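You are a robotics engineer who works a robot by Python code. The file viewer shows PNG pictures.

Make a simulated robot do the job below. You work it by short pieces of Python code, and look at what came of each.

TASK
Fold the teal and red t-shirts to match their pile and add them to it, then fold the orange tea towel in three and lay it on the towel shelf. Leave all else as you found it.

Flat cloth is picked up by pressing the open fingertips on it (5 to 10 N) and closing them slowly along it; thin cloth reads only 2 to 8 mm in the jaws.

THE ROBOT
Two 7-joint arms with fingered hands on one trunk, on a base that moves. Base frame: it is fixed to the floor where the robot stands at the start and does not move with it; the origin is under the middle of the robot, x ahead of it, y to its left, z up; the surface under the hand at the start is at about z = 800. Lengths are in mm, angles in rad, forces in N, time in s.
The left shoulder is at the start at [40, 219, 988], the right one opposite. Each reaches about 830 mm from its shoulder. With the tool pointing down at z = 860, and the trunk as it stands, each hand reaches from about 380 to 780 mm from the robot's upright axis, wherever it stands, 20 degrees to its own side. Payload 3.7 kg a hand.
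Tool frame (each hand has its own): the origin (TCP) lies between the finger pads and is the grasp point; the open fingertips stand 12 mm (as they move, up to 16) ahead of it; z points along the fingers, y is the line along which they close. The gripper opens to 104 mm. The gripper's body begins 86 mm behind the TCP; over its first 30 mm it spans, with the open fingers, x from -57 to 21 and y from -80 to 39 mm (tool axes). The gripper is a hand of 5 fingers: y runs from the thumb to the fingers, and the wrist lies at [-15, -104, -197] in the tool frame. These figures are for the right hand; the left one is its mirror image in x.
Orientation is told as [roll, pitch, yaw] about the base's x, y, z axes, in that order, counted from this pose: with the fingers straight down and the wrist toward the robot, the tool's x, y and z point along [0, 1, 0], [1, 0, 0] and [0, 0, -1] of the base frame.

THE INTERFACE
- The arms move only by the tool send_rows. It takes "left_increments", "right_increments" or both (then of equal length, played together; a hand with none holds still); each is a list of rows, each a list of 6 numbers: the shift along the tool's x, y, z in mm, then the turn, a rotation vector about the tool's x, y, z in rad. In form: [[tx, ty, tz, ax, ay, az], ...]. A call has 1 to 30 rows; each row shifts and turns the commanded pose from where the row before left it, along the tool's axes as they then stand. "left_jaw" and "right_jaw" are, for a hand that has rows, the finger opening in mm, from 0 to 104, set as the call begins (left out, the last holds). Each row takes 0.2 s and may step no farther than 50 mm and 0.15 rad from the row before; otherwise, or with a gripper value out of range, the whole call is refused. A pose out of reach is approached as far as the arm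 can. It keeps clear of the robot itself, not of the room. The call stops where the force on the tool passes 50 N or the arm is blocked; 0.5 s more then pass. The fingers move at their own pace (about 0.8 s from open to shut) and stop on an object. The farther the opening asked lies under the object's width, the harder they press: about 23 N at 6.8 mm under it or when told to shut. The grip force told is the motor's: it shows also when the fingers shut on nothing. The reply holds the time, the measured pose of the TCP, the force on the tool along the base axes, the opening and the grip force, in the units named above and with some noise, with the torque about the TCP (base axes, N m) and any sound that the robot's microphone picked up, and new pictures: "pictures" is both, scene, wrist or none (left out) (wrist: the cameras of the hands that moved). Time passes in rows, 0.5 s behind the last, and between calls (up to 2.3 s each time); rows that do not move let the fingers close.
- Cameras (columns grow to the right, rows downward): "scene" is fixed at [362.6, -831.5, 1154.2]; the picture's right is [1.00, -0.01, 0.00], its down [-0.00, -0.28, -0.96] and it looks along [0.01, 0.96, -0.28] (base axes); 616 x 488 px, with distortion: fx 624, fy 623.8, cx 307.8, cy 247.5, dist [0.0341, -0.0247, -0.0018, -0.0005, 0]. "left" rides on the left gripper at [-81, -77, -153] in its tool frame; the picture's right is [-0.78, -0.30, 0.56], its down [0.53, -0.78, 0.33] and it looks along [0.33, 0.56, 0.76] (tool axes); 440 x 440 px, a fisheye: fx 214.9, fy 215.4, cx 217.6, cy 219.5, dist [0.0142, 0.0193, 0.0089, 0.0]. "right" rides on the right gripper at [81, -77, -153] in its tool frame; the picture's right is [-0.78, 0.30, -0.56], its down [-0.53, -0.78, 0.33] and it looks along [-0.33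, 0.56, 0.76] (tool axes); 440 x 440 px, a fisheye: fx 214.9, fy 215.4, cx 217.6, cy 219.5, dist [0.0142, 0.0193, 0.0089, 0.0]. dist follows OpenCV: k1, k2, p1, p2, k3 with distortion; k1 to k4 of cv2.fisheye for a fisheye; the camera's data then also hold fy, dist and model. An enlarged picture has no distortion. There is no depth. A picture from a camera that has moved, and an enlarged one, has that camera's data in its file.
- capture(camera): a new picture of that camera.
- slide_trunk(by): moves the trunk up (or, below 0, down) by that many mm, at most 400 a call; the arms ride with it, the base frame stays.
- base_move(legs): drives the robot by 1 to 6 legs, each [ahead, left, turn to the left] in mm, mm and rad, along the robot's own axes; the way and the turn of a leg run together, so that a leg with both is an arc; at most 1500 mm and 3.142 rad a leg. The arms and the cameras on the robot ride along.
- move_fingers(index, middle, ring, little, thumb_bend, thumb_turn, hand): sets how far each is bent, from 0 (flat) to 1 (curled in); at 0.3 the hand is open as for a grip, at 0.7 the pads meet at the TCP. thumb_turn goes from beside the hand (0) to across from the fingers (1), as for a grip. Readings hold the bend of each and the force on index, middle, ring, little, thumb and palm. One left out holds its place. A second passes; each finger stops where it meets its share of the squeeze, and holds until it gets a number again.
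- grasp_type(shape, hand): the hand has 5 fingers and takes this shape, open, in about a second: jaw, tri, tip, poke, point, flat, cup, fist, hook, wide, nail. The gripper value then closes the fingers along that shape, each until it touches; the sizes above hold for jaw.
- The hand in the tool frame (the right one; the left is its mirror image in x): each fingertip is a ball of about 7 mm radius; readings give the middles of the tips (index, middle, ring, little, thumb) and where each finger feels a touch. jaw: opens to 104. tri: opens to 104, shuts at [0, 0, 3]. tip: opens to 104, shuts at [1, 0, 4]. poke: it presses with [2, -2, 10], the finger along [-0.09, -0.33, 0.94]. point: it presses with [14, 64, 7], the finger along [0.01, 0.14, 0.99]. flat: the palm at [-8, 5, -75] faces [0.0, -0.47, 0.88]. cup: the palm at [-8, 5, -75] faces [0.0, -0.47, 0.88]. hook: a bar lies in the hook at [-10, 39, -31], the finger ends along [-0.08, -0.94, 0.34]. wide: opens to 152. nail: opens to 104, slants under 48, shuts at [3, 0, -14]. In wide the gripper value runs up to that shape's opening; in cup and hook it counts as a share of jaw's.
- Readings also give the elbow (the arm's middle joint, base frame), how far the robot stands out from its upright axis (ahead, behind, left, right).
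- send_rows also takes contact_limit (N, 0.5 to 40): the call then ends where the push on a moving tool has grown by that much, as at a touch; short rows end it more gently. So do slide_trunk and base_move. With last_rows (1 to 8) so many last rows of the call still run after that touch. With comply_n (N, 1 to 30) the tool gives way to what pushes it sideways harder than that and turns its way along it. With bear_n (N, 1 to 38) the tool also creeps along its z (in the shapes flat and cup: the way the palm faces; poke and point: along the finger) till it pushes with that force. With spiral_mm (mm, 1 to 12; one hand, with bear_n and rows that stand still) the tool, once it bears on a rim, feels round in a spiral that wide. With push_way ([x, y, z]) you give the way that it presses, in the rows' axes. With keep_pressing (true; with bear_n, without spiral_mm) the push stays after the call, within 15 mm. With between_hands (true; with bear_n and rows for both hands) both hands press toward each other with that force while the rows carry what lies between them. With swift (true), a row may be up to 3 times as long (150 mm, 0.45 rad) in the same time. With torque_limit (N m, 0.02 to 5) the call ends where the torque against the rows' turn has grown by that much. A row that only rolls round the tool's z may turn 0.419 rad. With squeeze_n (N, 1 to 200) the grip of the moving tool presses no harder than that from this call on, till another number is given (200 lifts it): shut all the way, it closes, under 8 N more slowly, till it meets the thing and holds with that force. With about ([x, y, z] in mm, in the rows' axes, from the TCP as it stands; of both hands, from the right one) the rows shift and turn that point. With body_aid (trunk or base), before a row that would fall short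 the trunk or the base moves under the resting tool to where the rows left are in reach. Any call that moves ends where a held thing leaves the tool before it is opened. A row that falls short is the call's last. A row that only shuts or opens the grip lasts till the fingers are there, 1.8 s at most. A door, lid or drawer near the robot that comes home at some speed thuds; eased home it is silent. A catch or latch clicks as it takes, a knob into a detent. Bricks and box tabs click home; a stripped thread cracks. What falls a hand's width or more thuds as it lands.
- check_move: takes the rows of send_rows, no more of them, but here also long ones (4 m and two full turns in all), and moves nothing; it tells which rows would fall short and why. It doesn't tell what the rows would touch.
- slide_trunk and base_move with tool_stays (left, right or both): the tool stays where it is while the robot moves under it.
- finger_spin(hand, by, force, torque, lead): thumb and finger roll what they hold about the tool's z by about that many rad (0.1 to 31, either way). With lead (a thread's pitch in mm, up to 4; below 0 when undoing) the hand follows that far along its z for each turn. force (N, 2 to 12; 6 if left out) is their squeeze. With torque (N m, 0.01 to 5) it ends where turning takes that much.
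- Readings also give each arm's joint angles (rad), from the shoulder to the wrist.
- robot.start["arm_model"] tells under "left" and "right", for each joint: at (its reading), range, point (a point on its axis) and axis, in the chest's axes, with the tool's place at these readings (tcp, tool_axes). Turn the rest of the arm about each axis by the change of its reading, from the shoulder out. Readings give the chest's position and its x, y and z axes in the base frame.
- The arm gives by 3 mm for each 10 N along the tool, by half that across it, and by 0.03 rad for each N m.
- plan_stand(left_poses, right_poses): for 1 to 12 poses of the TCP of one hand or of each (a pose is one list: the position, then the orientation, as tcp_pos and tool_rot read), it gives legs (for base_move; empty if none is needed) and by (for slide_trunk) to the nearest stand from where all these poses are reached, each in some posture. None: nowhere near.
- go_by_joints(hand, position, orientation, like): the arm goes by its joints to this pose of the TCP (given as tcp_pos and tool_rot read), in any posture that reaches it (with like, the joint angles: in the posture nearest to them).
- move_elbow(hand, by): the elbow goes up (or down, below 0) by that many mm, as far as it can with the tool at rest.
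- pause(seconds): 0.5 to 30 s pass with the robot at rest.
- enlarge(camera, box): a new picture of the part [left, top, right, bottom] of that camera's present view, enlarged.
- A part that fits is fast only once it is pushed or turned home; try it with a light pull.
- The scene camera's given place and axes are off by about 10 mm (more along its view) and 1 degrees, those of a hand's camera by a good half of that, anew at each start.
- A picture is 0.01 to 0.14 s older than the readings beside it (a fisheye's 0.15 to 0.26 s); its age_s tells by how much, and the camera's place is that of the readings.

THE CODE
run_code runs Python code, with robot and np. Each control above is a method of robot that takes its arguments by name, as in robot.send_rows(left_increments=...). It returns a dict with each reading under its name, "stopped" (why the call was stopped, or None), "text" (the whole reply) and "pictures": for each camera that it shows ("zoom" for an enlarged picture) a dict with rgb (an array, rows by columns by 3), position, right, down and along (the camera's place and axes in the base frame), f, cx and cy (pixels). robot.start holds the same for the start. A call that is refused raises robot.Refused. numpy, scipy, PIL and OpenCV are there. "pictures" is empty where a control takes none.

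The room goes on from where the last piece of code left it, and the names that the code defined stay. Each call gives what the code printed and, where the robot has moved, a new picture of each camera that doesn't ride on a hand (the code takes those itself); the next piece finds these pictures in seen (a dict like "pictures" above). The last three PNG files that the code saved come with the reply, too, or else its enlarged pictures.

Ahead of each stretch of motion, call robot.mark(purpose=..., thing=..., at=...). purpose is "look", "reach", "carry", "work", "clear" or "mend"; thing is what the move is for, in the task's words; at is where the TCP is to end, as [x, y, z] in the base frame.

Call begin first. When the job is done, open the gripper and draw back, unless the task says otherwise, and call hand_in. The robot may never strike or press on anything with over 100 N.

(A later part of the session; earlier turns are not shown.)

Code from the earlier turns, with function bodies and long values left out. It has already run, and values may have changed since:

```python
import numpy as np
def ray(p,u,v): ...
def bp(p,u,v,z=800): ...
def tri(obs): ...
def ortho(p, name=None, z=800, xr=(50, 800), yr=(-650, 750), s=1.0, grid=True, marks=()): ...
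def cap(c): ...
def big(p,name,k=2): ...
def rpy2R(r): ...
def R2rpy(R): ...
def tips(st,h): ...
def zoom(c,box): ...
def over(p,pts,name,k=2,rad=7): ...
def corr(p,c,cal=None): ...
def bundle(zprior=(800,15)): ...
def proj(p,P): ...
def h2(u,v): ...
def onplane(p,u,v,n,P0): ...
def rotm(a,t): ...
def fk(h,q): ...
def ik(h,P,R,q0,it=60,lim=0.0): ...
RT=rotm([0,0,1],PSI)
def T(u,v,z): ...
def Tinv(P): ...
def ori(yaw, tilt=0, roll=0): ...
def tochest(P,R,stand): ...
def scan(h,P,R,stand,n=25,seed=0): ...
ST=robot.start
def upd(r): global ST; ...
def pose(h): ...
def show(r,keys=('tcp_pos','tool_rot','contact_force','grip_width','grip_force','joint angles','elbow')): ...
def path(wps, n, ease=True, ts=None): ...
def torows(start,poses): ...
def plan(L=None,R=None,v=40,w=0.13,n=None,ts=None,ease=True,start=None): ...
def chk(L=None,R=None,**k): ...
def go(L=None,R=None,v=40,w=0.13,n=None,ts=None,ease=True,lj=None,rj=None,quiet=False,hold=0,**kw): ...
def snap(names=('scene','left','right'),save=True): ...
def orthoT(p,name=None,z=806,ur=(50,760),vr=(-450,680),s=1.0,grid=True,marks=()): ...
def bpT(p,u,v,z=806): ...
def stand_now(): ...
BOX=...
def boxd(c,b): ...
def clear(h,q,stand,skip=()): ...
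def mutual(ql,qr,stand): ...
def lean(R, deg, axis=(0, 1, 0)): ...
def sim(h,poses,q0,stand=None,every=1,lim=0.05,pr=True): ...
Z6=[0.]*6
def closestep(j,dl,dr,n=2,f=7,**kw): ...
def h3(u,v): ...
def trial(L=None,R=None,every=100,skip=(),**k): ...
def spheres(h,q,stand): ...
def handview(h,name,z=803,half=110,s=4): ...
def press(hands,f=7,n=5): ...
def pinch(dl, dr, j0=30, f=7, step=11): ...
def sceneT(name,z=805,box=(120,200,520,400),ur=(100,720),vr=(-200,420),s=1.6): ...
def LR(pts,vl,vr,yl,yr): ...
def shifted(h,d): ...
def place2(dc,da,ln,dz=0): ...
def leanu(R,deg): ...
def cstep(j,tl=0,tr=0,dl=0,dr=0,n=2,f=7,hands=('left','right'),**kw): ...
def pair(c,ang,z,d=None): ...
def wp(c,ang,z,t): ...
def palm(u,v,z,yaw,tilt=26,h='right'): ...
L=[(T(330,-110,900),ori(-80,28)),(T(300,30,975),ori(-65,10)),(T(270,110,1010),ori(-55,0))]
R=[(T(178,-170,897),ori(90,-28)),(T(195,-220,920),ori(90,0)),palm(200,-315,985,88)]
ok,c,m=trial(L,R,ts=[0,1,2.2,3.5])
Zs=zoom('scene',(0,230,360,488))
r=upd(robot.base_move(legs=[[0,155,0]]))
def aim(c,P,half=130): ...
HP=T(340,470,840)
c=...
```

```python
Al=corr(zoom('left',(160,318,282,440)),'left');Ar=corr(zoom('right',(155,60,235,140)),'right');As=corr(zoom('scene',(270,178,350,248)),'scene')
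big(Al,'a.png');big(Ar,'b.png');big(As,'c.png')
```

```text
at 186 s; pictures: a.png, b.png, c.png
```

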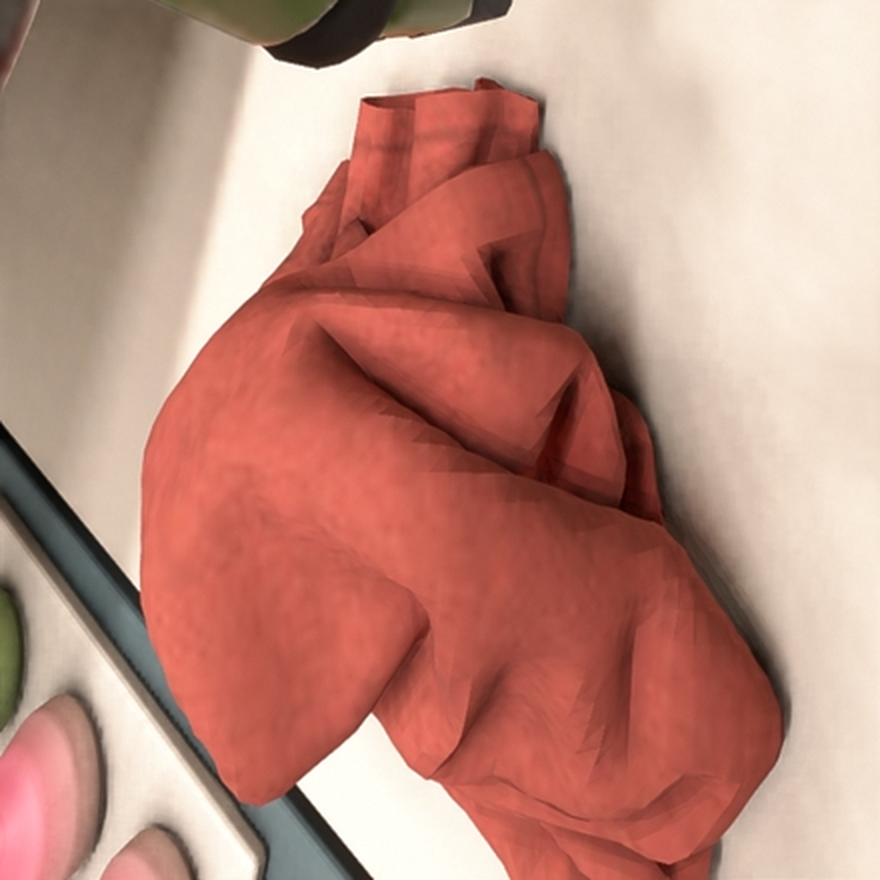

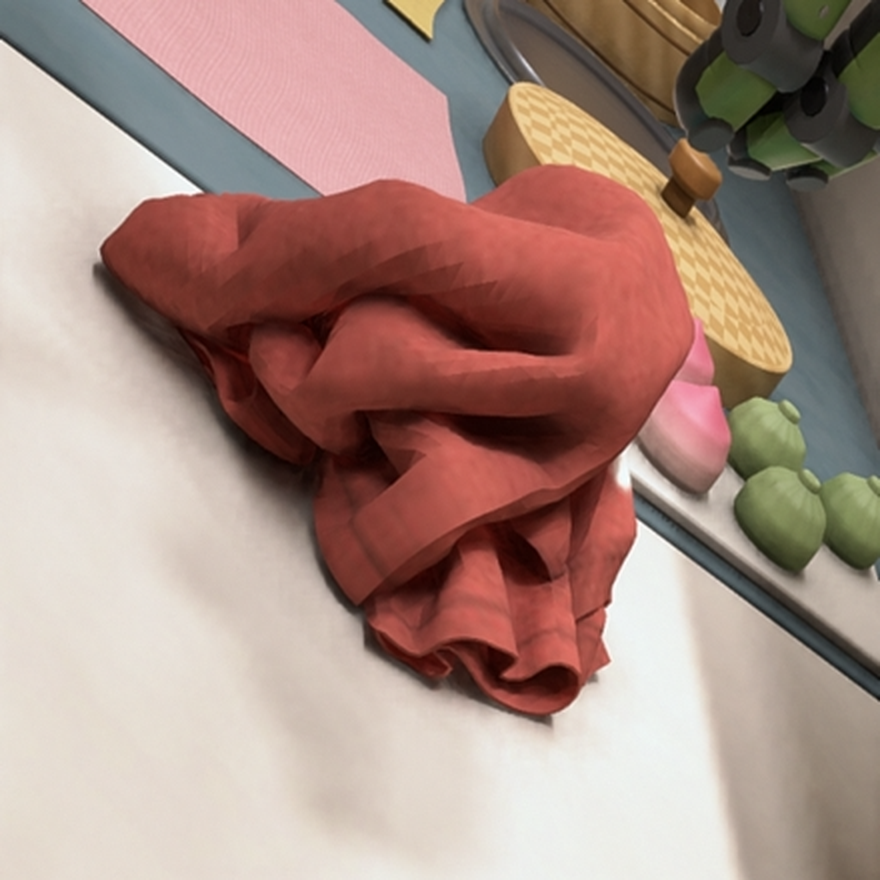

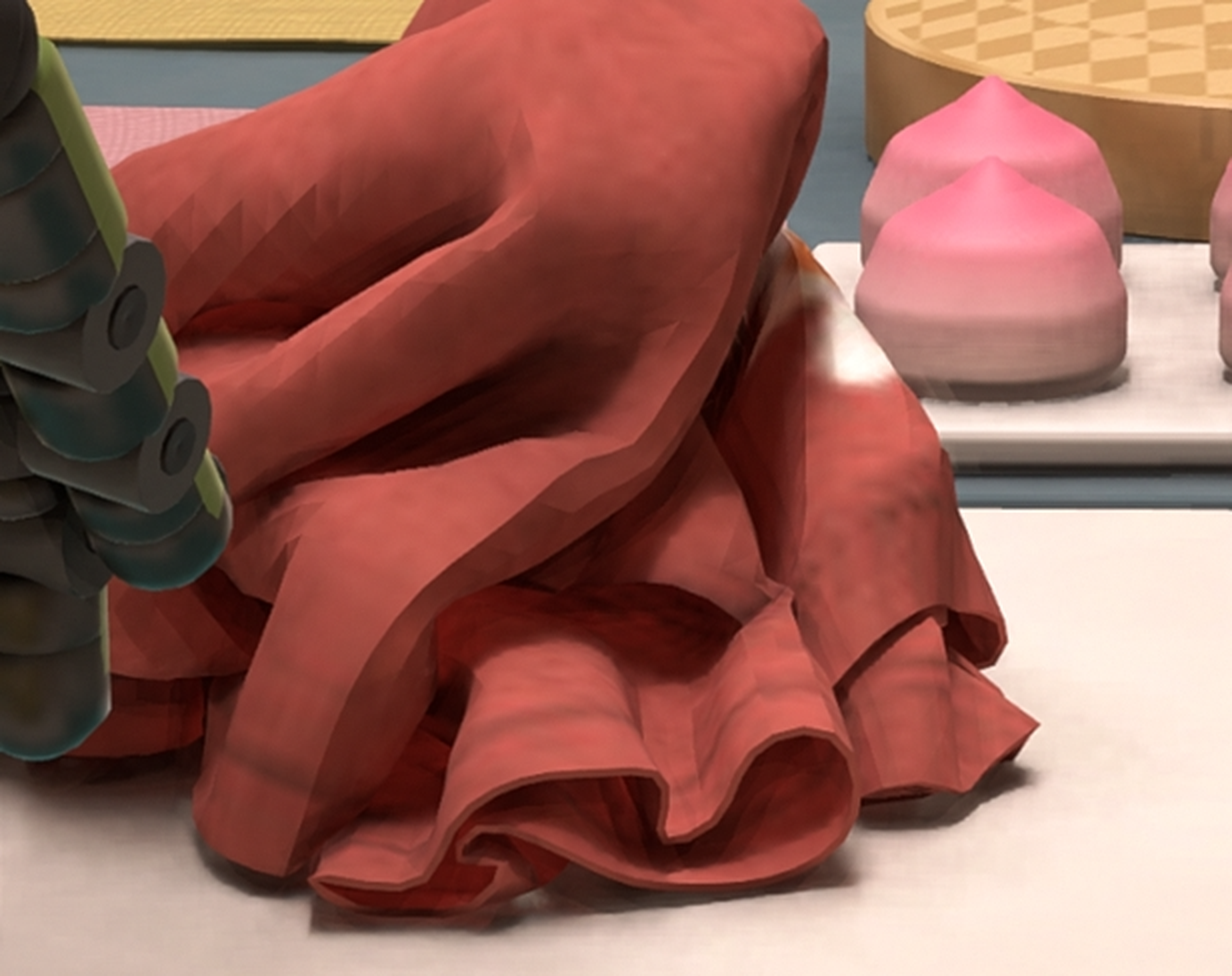

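```python
def t3(*obs):
    X,e=tri([(p,*h2(u,v)) for p,u,v in obs]); return np.round(Tinv(X),1),[np.round(a,0).tolist() for a in e]
print('corner',t3((Al,547,152),(Ar,362,603),(As,288,875)))
print('stitch on edge',t3((Al,528,160),(Ar,385,578),(As,315,790)))
print('knee',t3((Al,470,170),(Ar,465,525),(As,415,598)))
print('sleeve corner',t3((Al,538,100),(Ar,368,615),(As,312,880)))
print('sleeve far',t3((Al,362,100),(Ar,578,675),(As,830,735)))
print('hem left',t3((Al,568,320),(Ar,322,462)))
print('valley',t3((Al,485,245),(Ar,425,455),(As,300,535)))
orthoT(Al,'a.png',z=815,ur=(230,450),vr=(330,560),s=4)
```

```text
corner (array([320.4, 391. , 804.6]), [[-2.0, -0.0], [-3.0, 1.0], [1.0, -3.0]])
stitch on edge (array([323.4, 393.1, 815.9]), [[-3.0, -0.0], [-2.0, 0.0], [-3.0, -0.0]])
knee (array([336.3, 396.5, 843.3]), [[-7.0, -1.0], [-4.0, 1.0], [-8.0, 1.0]])
sleeve corner (array([323.4, 374.1, 809.6]), [[0.0, 2.0], [2.0, 5.0], [-6.0, -6.0]])
sleeve far (array([398.6, 397.5, 824.2]), [[-0.0, 0.0], [-1.0, 1.0], [0.0, -2.0]])
hem left (array([296.7, 432.6, 819.7]), [[-2.0, -1.0], [-2.0, -1.0]])
valley (array([319.6, 412.9, 848.7]), [[-3.0, -0.0], [-2.0, 1.0], [-4.0, 0.0]])
at 186 s; pictures: a.png
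```

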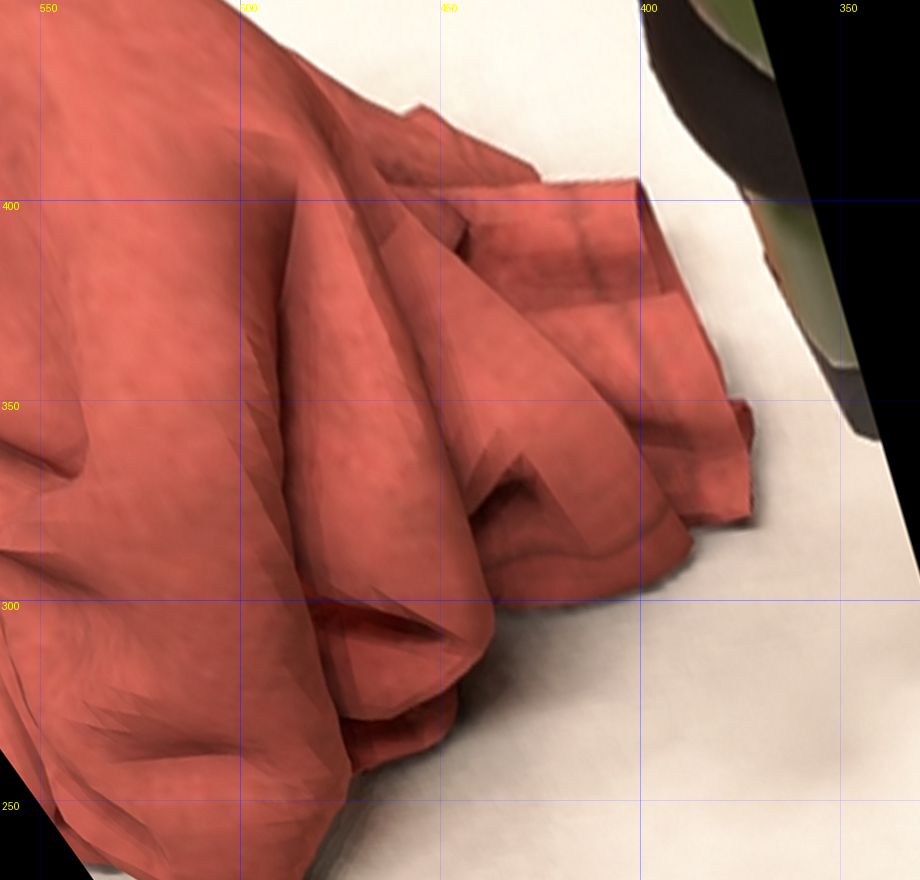

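```python
BOX['red']=([230,420,800],[430,600,925]); BOX['buns']=([380,640,800],[700,1300,900])
Rg=ori(22,0,45)
print('tool z in table axes',np.round(RT.T@Rg[:,2],2),'y',np.round(RT.T@Rg[:,1],2))
G=np.array([328,408,833.]); back=np.array([0.37,-0.93,0])
R=[(T(320,120,930),ori(45,5,22)),(T(*(G+back*110+[0,0,35])),Rg),(T(*(G+back*50+[0,0,8])),Rg)]
L=[(T(215,400,1035),ori(-60,0)),(T(180,490,1020),ori(-65,0)),(T(175,510,1010),ori(-68,0))]
ok,c,m=trial(L,R,ts=[0,1,2,2.5]); print(ok,c,m)
if ok and c>10 and m>20:
    robot.mark(purpose='reach',thing='red t-shirt, hem corner',at=T(*G).tolist())
    go(L,R,ts=[0,1,2,2.5],rj=34,lj=70)
    Al=aim('left',T(*G),100);Ar=aim('right',T(*G),90);As=aim('scene',T(*G),100)
    tp=tips(ST,'right');over(Al,[T(*G)],'a.png',rad=3);over(Ar,[T(*G)],'b.png',rad=3);over(As,[T(*G)],'c.png',rad=3)
```

```text
tool z in table axes [-0.26  0.66 -0.71] y [0.93 0.37 0.  ]
clear {'left': ((98, 'fingers', 'red'), 16), 'right': ((23, 'elbow', 'pile'), 12)} mutual ((173, 'fingers', 'cam'), 16) end q {'left': [1.78, 1.8, -1.43, 1.96, 2.2, -1.53, -0.92], 'right': [0.97, -0.02, -1.26, 1.35, 0.81, -0.74, 1.16]}
17 rows; every row is in reach
left fingertips at the last pose, as now bent (base frame): [[218.0, 459.0, 1006.0], [234.0, 464.0, 1006.0], [250.0, 470.0, 1010.0], [264.0, 472.0, 1022.0], [200.0, 532.0, 1007.0]]
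right fingertips at the last pose, as now bent (base frame): [[425.0, 357.0, 845.0], [431.0, 347.0, 832.0], [435.0, 334.0, 823.0], [440.0, 309.0, 825.0], [315.0, 316.0, 841.0]]
True 23 173
t 190.3 stopped: None base [-99.7, 118.3, -0.074] chest [-104.1, 119.7, 1111.9]
  left T [176.0, 511.0, 1011.0] tcp_pos=[213.1, 496.9, 1011.1] tool_rot=[-0.001, 0.0, -1.259] contact_force=[1.0, 0.4, -0.8] grip_width=69.3 grip_force=0.0 joint angles=[1.733, 1.796, -1.367, 1.967, 2.208, -1.536, -0.915] elbow=[-80.6, 647.8, 1109.6]
  right T [347.0, 361.0, 842.0] tcp_pos=[373.1, 333.9, 842.5] tool_rot=[0.784, 0.002, 0.307] contact_force=[-0.4, -0.8, -1.0] grip_width=35.6 grip_force=0.2 joint angles=[0.967, -0.009, -1.234, 1.375, 0.801, -0.766, 1.154] elbow=[184.7, -101.9, 935.9]
   left joints allow a turn about the tool's z of: [1.047, -1.571] | right joints allow a turn about the tool's z of: [1.222, -0.349]
at 190 s; pictures: scene, a.png, b.png, c.png
```

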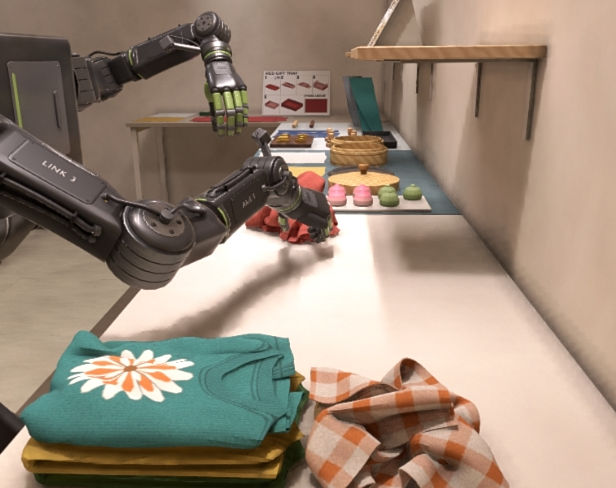

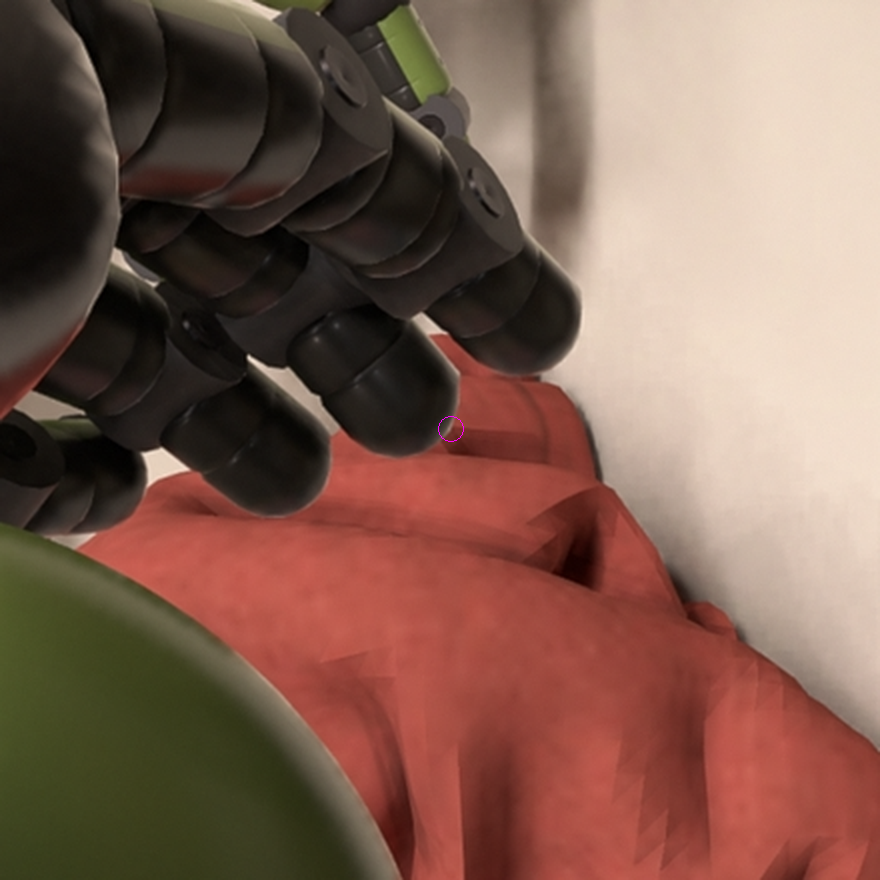

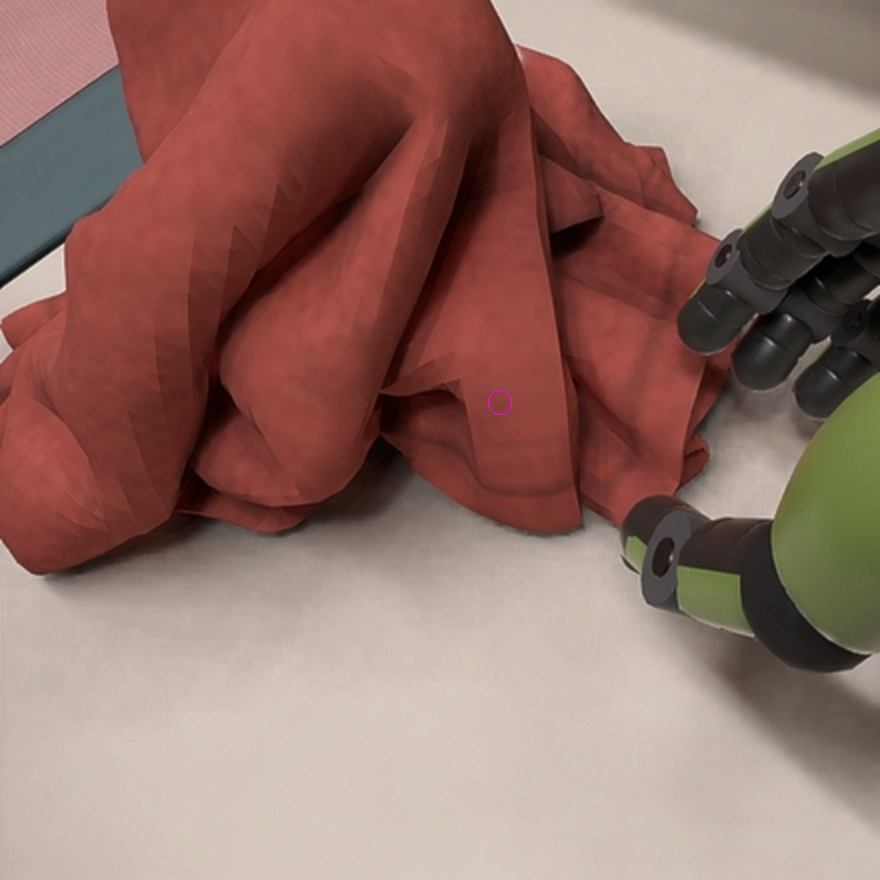

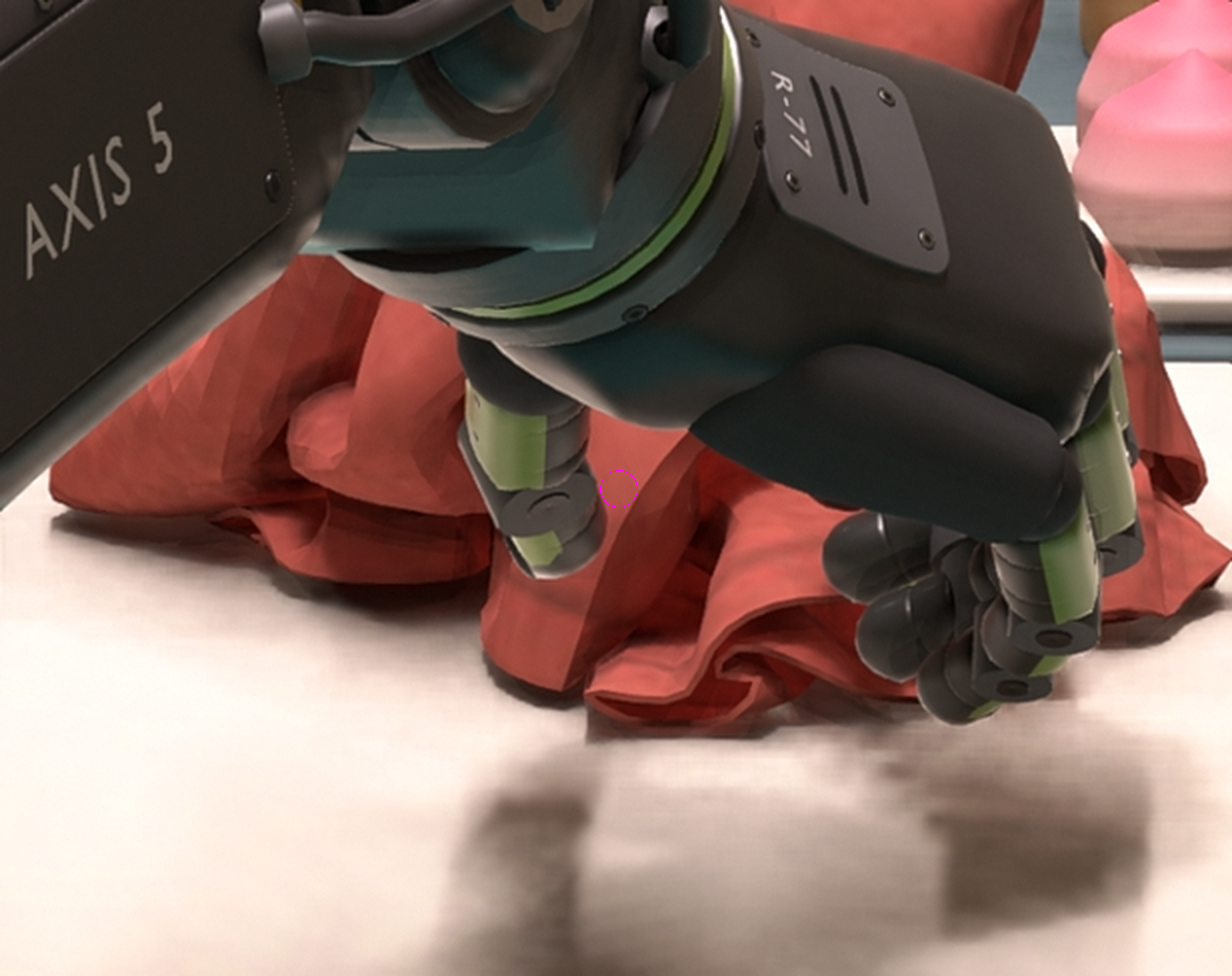

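```python
Rg=ori(22,0,42); G=np.array([329,408,838.])
R=[(T(*(G+back*25+[-2,0,3])),Rg),(T(*G),Rg)]
go(None,R,v=12,rj=28,contact_limit=5,quiet=True)
Ar=aim('right',T(*G),70);big(Ar,'a.png')
r=upd(robot.send_rows(right_increments=[Z6]*3,right_jaw=0,squeeze_n=18)); show(r,('contact_force','grip_width','grip_force'))
Ar=aim('right',T(*G),70);big(Ar,'b.png')
```

```text
t 194.6 stopped: None base [-99.7, 118.3, -0.074] chest [-103.6, 120.3, 1115.0]
  left T [176.0, 511.0, 1011.0] contact_force=[-0.1, 0.9, 0.0] grip_width=69.3 grip_force=0.0
  right T [328.0, 407.0, 839.0] contact_force=[0.5, 0.0, 0.0] grip_width=0.1 grip_force=6.6
   right joints allow a turn about the tool's z of: [0.873, -0.349]
at 195 s; pictures: scene, a.png, b.png
```

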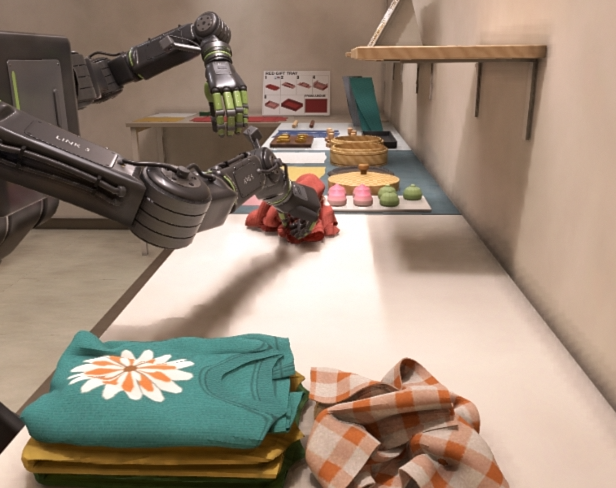

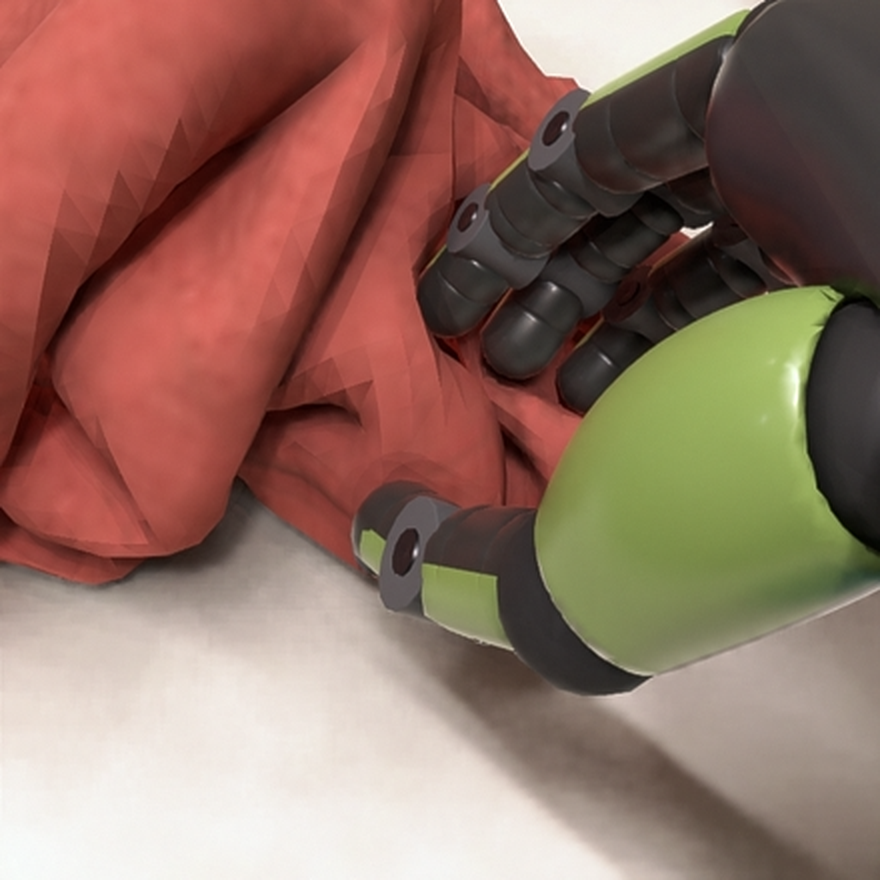

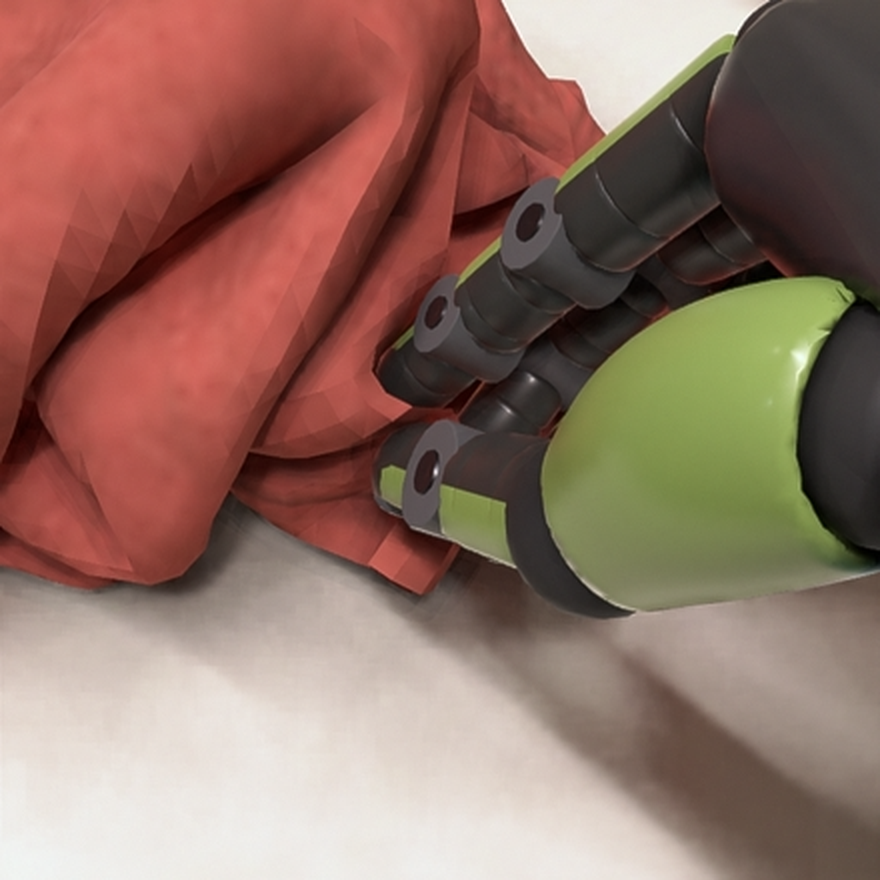

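```python
robot.mark(purpose='work',thing='red t-shirt: lift and shake out',at=T(300,60,1420).tolist())
R=[(T(322,398,875),ori(26,3,40)),(T(305,350,960),ori(45,15,28))]
r=go(None,R,v=25,rj=0,squeeze_n=22)
Ar=aim('right',pose('right')[0],130);big(Ar,'b.png');As=aim('scene',T(320,400,900),200);big(As,'c.png')
```

```text
t 197.2 stopped: None base [-99.8, 118.3, -0.074] chest [-103.0, 119.7, 1115.5]
  left T [176.0, 511.0, 1012.0] tcp_pos=[213.1, 497.0, 1011.6] tool_rot=[-0.001, 0.0, -1.259] contact_force=[0.5, 1.1, -1.0] grip_width=69.3 grip_force=0.0 joint angles=[1.787, 1.798, -1.422, 1.97, 2.197, -1.539, -0.913] elbow=[-79.6, 650.3, 1111.1]
  right T [305.0, 350.0, 958.0] tcp_pos=[330.0, 326.8, 958.2] tool_rot=[0.488, -0.259, 0.714] contact_force=[0.5, -0.2, -0.3] grip_width=0.1 grip_force=21.8 joint angles=[1.45, 0.093, -1.504, 1.614, 1.077, -0.665, 1.007] elbow=[230.7, -138.2, 1080.1]
   right joints allow a turn about the tool's z of: [1.745, -0.175]
at 198 s; pictures: scene, b.png, c.png
```

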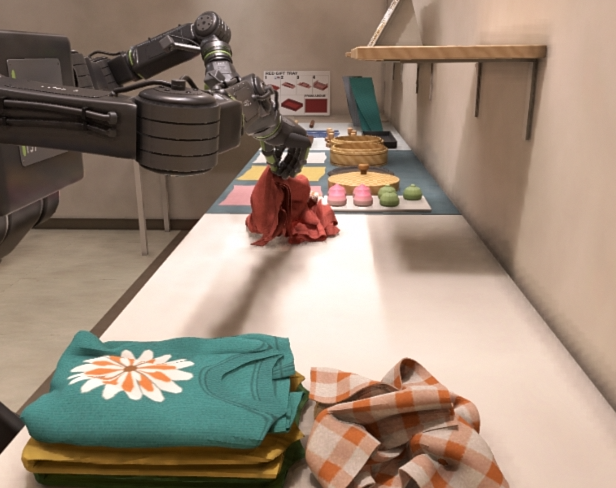

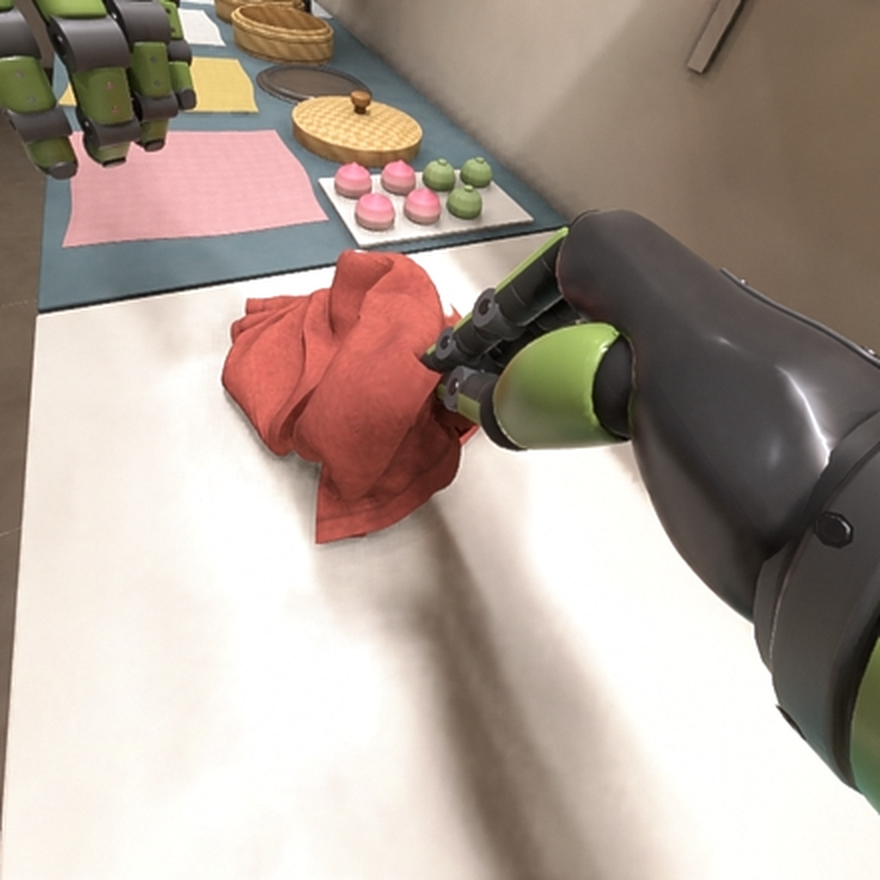

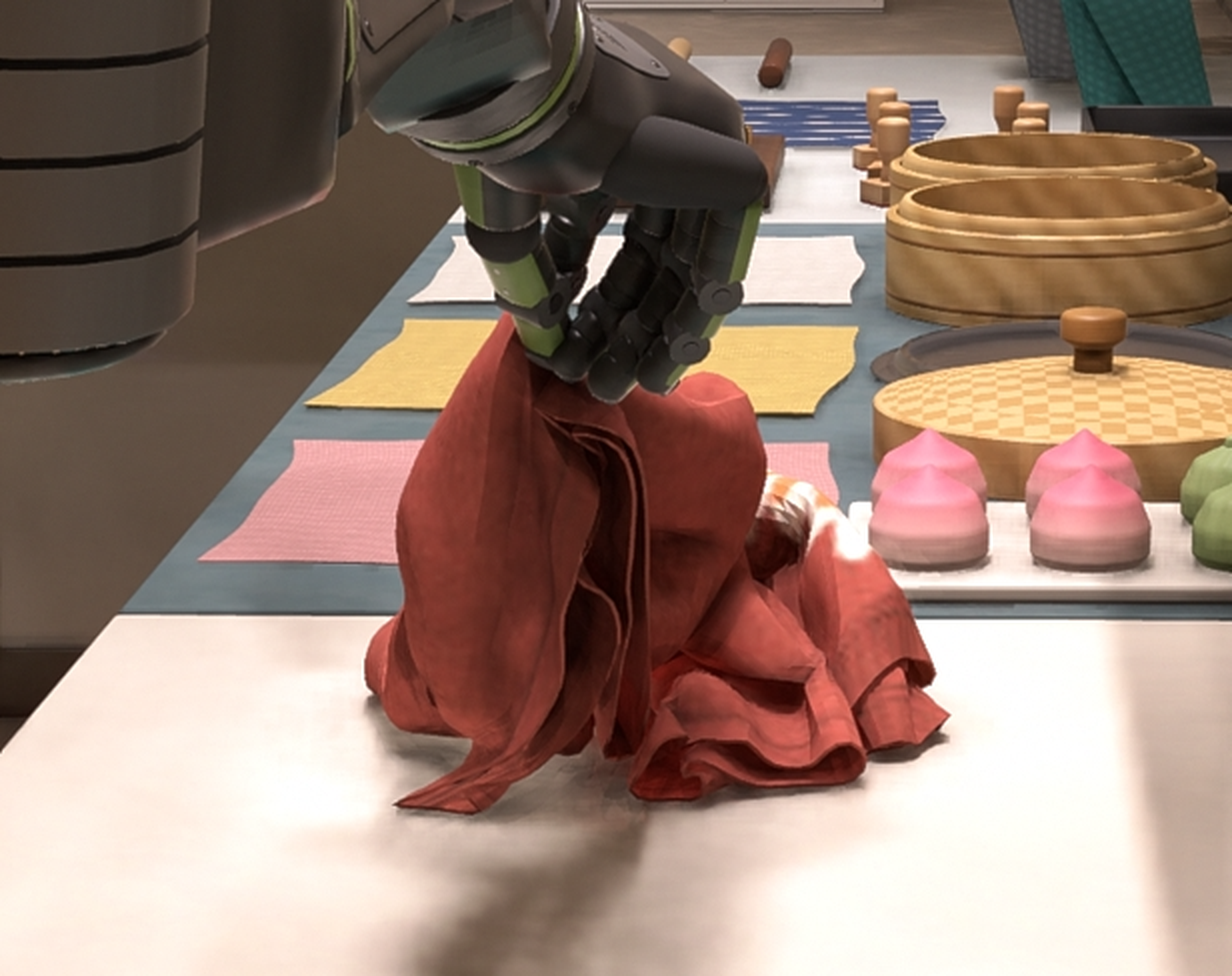

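```python
Ar=corr(zoom('right',(140,215,240,315)),'right');As=corr(zoom('scene',(240,175,325,250)),'scene');Al=aim('left',T(280,400,850),130)
big(Ar,'b.png');big(As,'c.png');big(Al,'a.png')
```

```text
at 198 s; pictures: b.png, c.png, a.png
```

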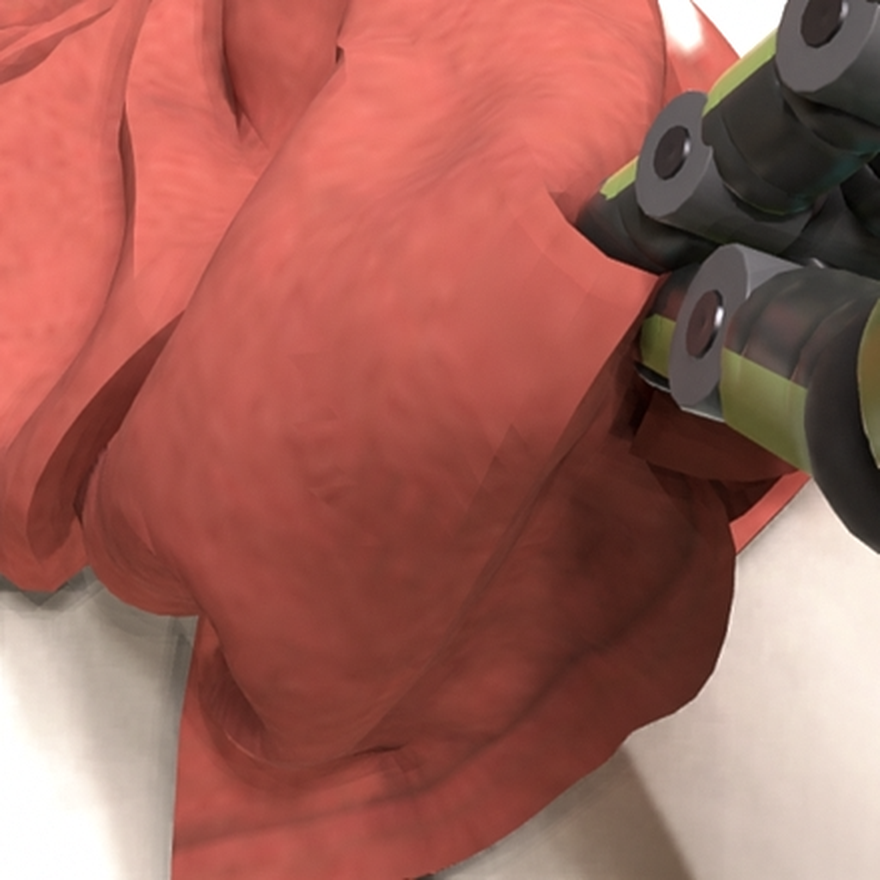

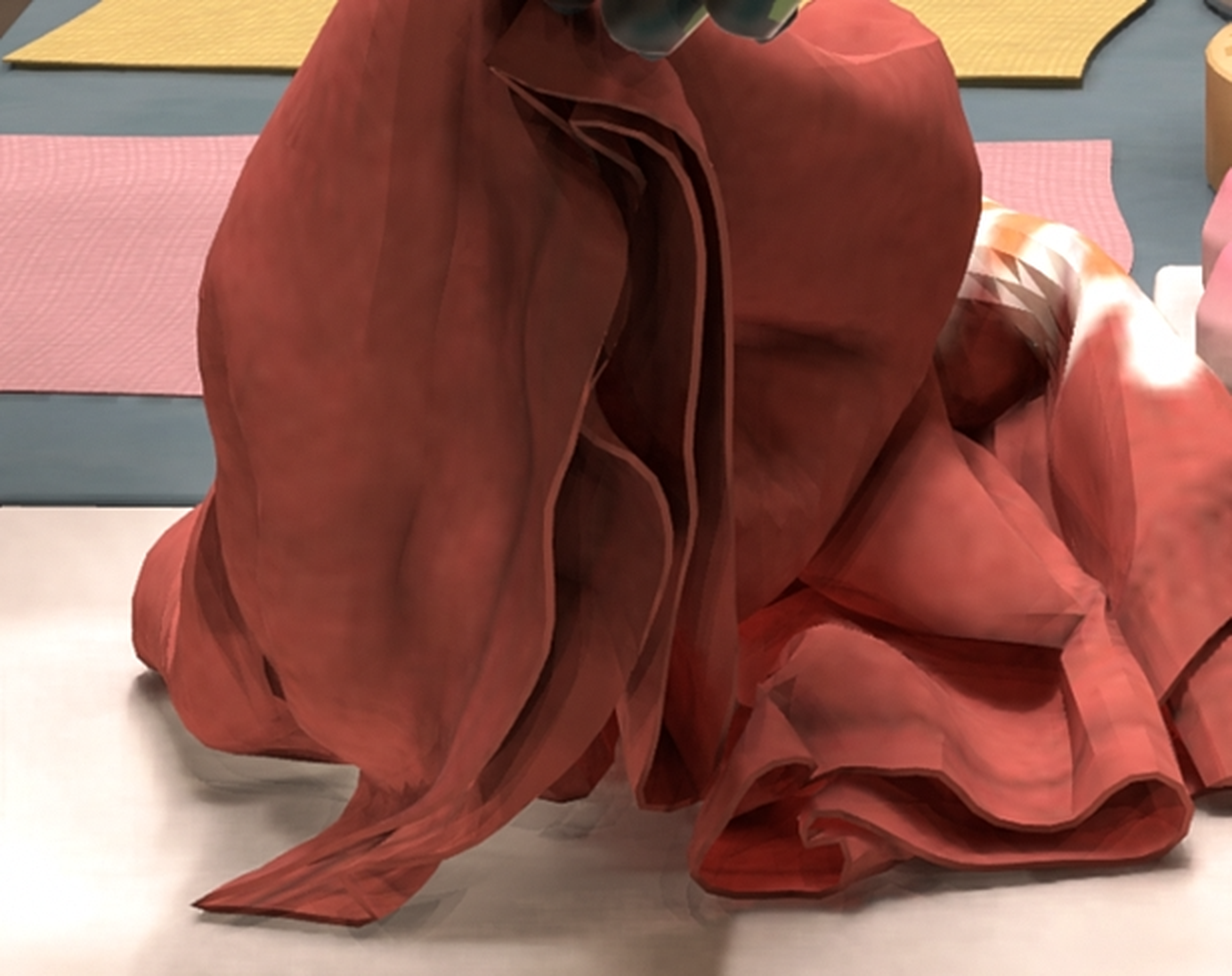

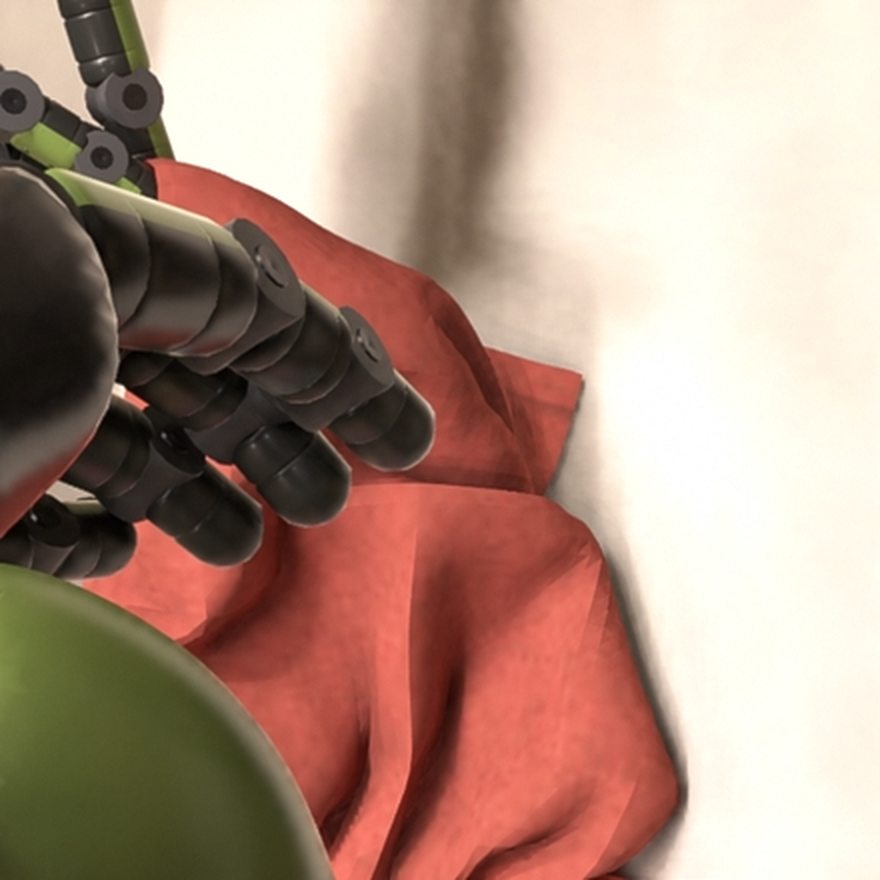

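```python
print(t3((As,195,907),(Al,582,374)))
BOX.pop('red',None)
R=[(T(350,345,935),ori(45,12,28)),(T(392,340,880),ori(45,10,28))]
ok,c,m=trial(None,R,v=22); print(ok,c,m)
if ok and c>10:
    robot.mark(purpose='work',thing='red t-shirt: bare the hem corner',at=R[-1][0].tolist())
    go(None,R,v=22)
    Ar=aim('right',T(290,380,820),120);As=aim('scene',T(310,400,850),130);Al=aim('left',T(280,380,820),110)
    big(Ar,'b.png');big(As,'c.png');big(Al,'a.png')
```

```text
(array([250.8, 365.5, 802.7]), [[3.0, -1.0], [1.0, -0.0]])
clear {'right': ((66, 'wrist', 'shelf'), 4)} mutual ((156, 'fingers', 'fingers'), 0) end q {'right': [1.34, -0.0, -1.52, 1.15, 1.52, -0.59, 0.39]}
8 rows; every row is in reach
right fingertips at the last pose, as now bent (base frame): [[414.0, 320.0, 881.0], [422.0, 305.0, 874.0], [433.0, 293.0, 868.0], [448.0, 280.0, 872.0], [416.0, 310.0, 879.0]]
True 66 156
t 199.6 stopped: None base [-99.8, 118.3, -0.074] chest [-102.9, 119.8, 1115.1]
  left T [176.0, 511.0, 1012.0] tcp_pos=[213.5, 496.8, 1011.5] tool_rot=[-0.001, 0.0, -1.259] contact_force=[0.1, 0.4, 0.2] grip_width=69.3 grip_force=0.1 joint angles=[1.789, 1.796, -1.421, 1.97, 2.197, -1.541, -0.911] elbow=[-79.1, 648.0, 1108.0]
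  right T [394.0, 341.0, 881.0] tcp_pos=[418.1, 311.0, 880.9] tool_rot=[0.49, -0.171, 0.711] contact_force=[0.5, 0.8, -0.4] grip_width=0.1 grip_force=21.5 joint angles=[1.344, -0.005, -1.515, 1.143, 1.52, -0.599, 0.393] elbow=[227.6, -103.7, 1046.3]
   right joints allow a turn about the tool's z of: [1.396, -0.873]
at 200 s; pictures: scene, b.png, c.png, a.png
```

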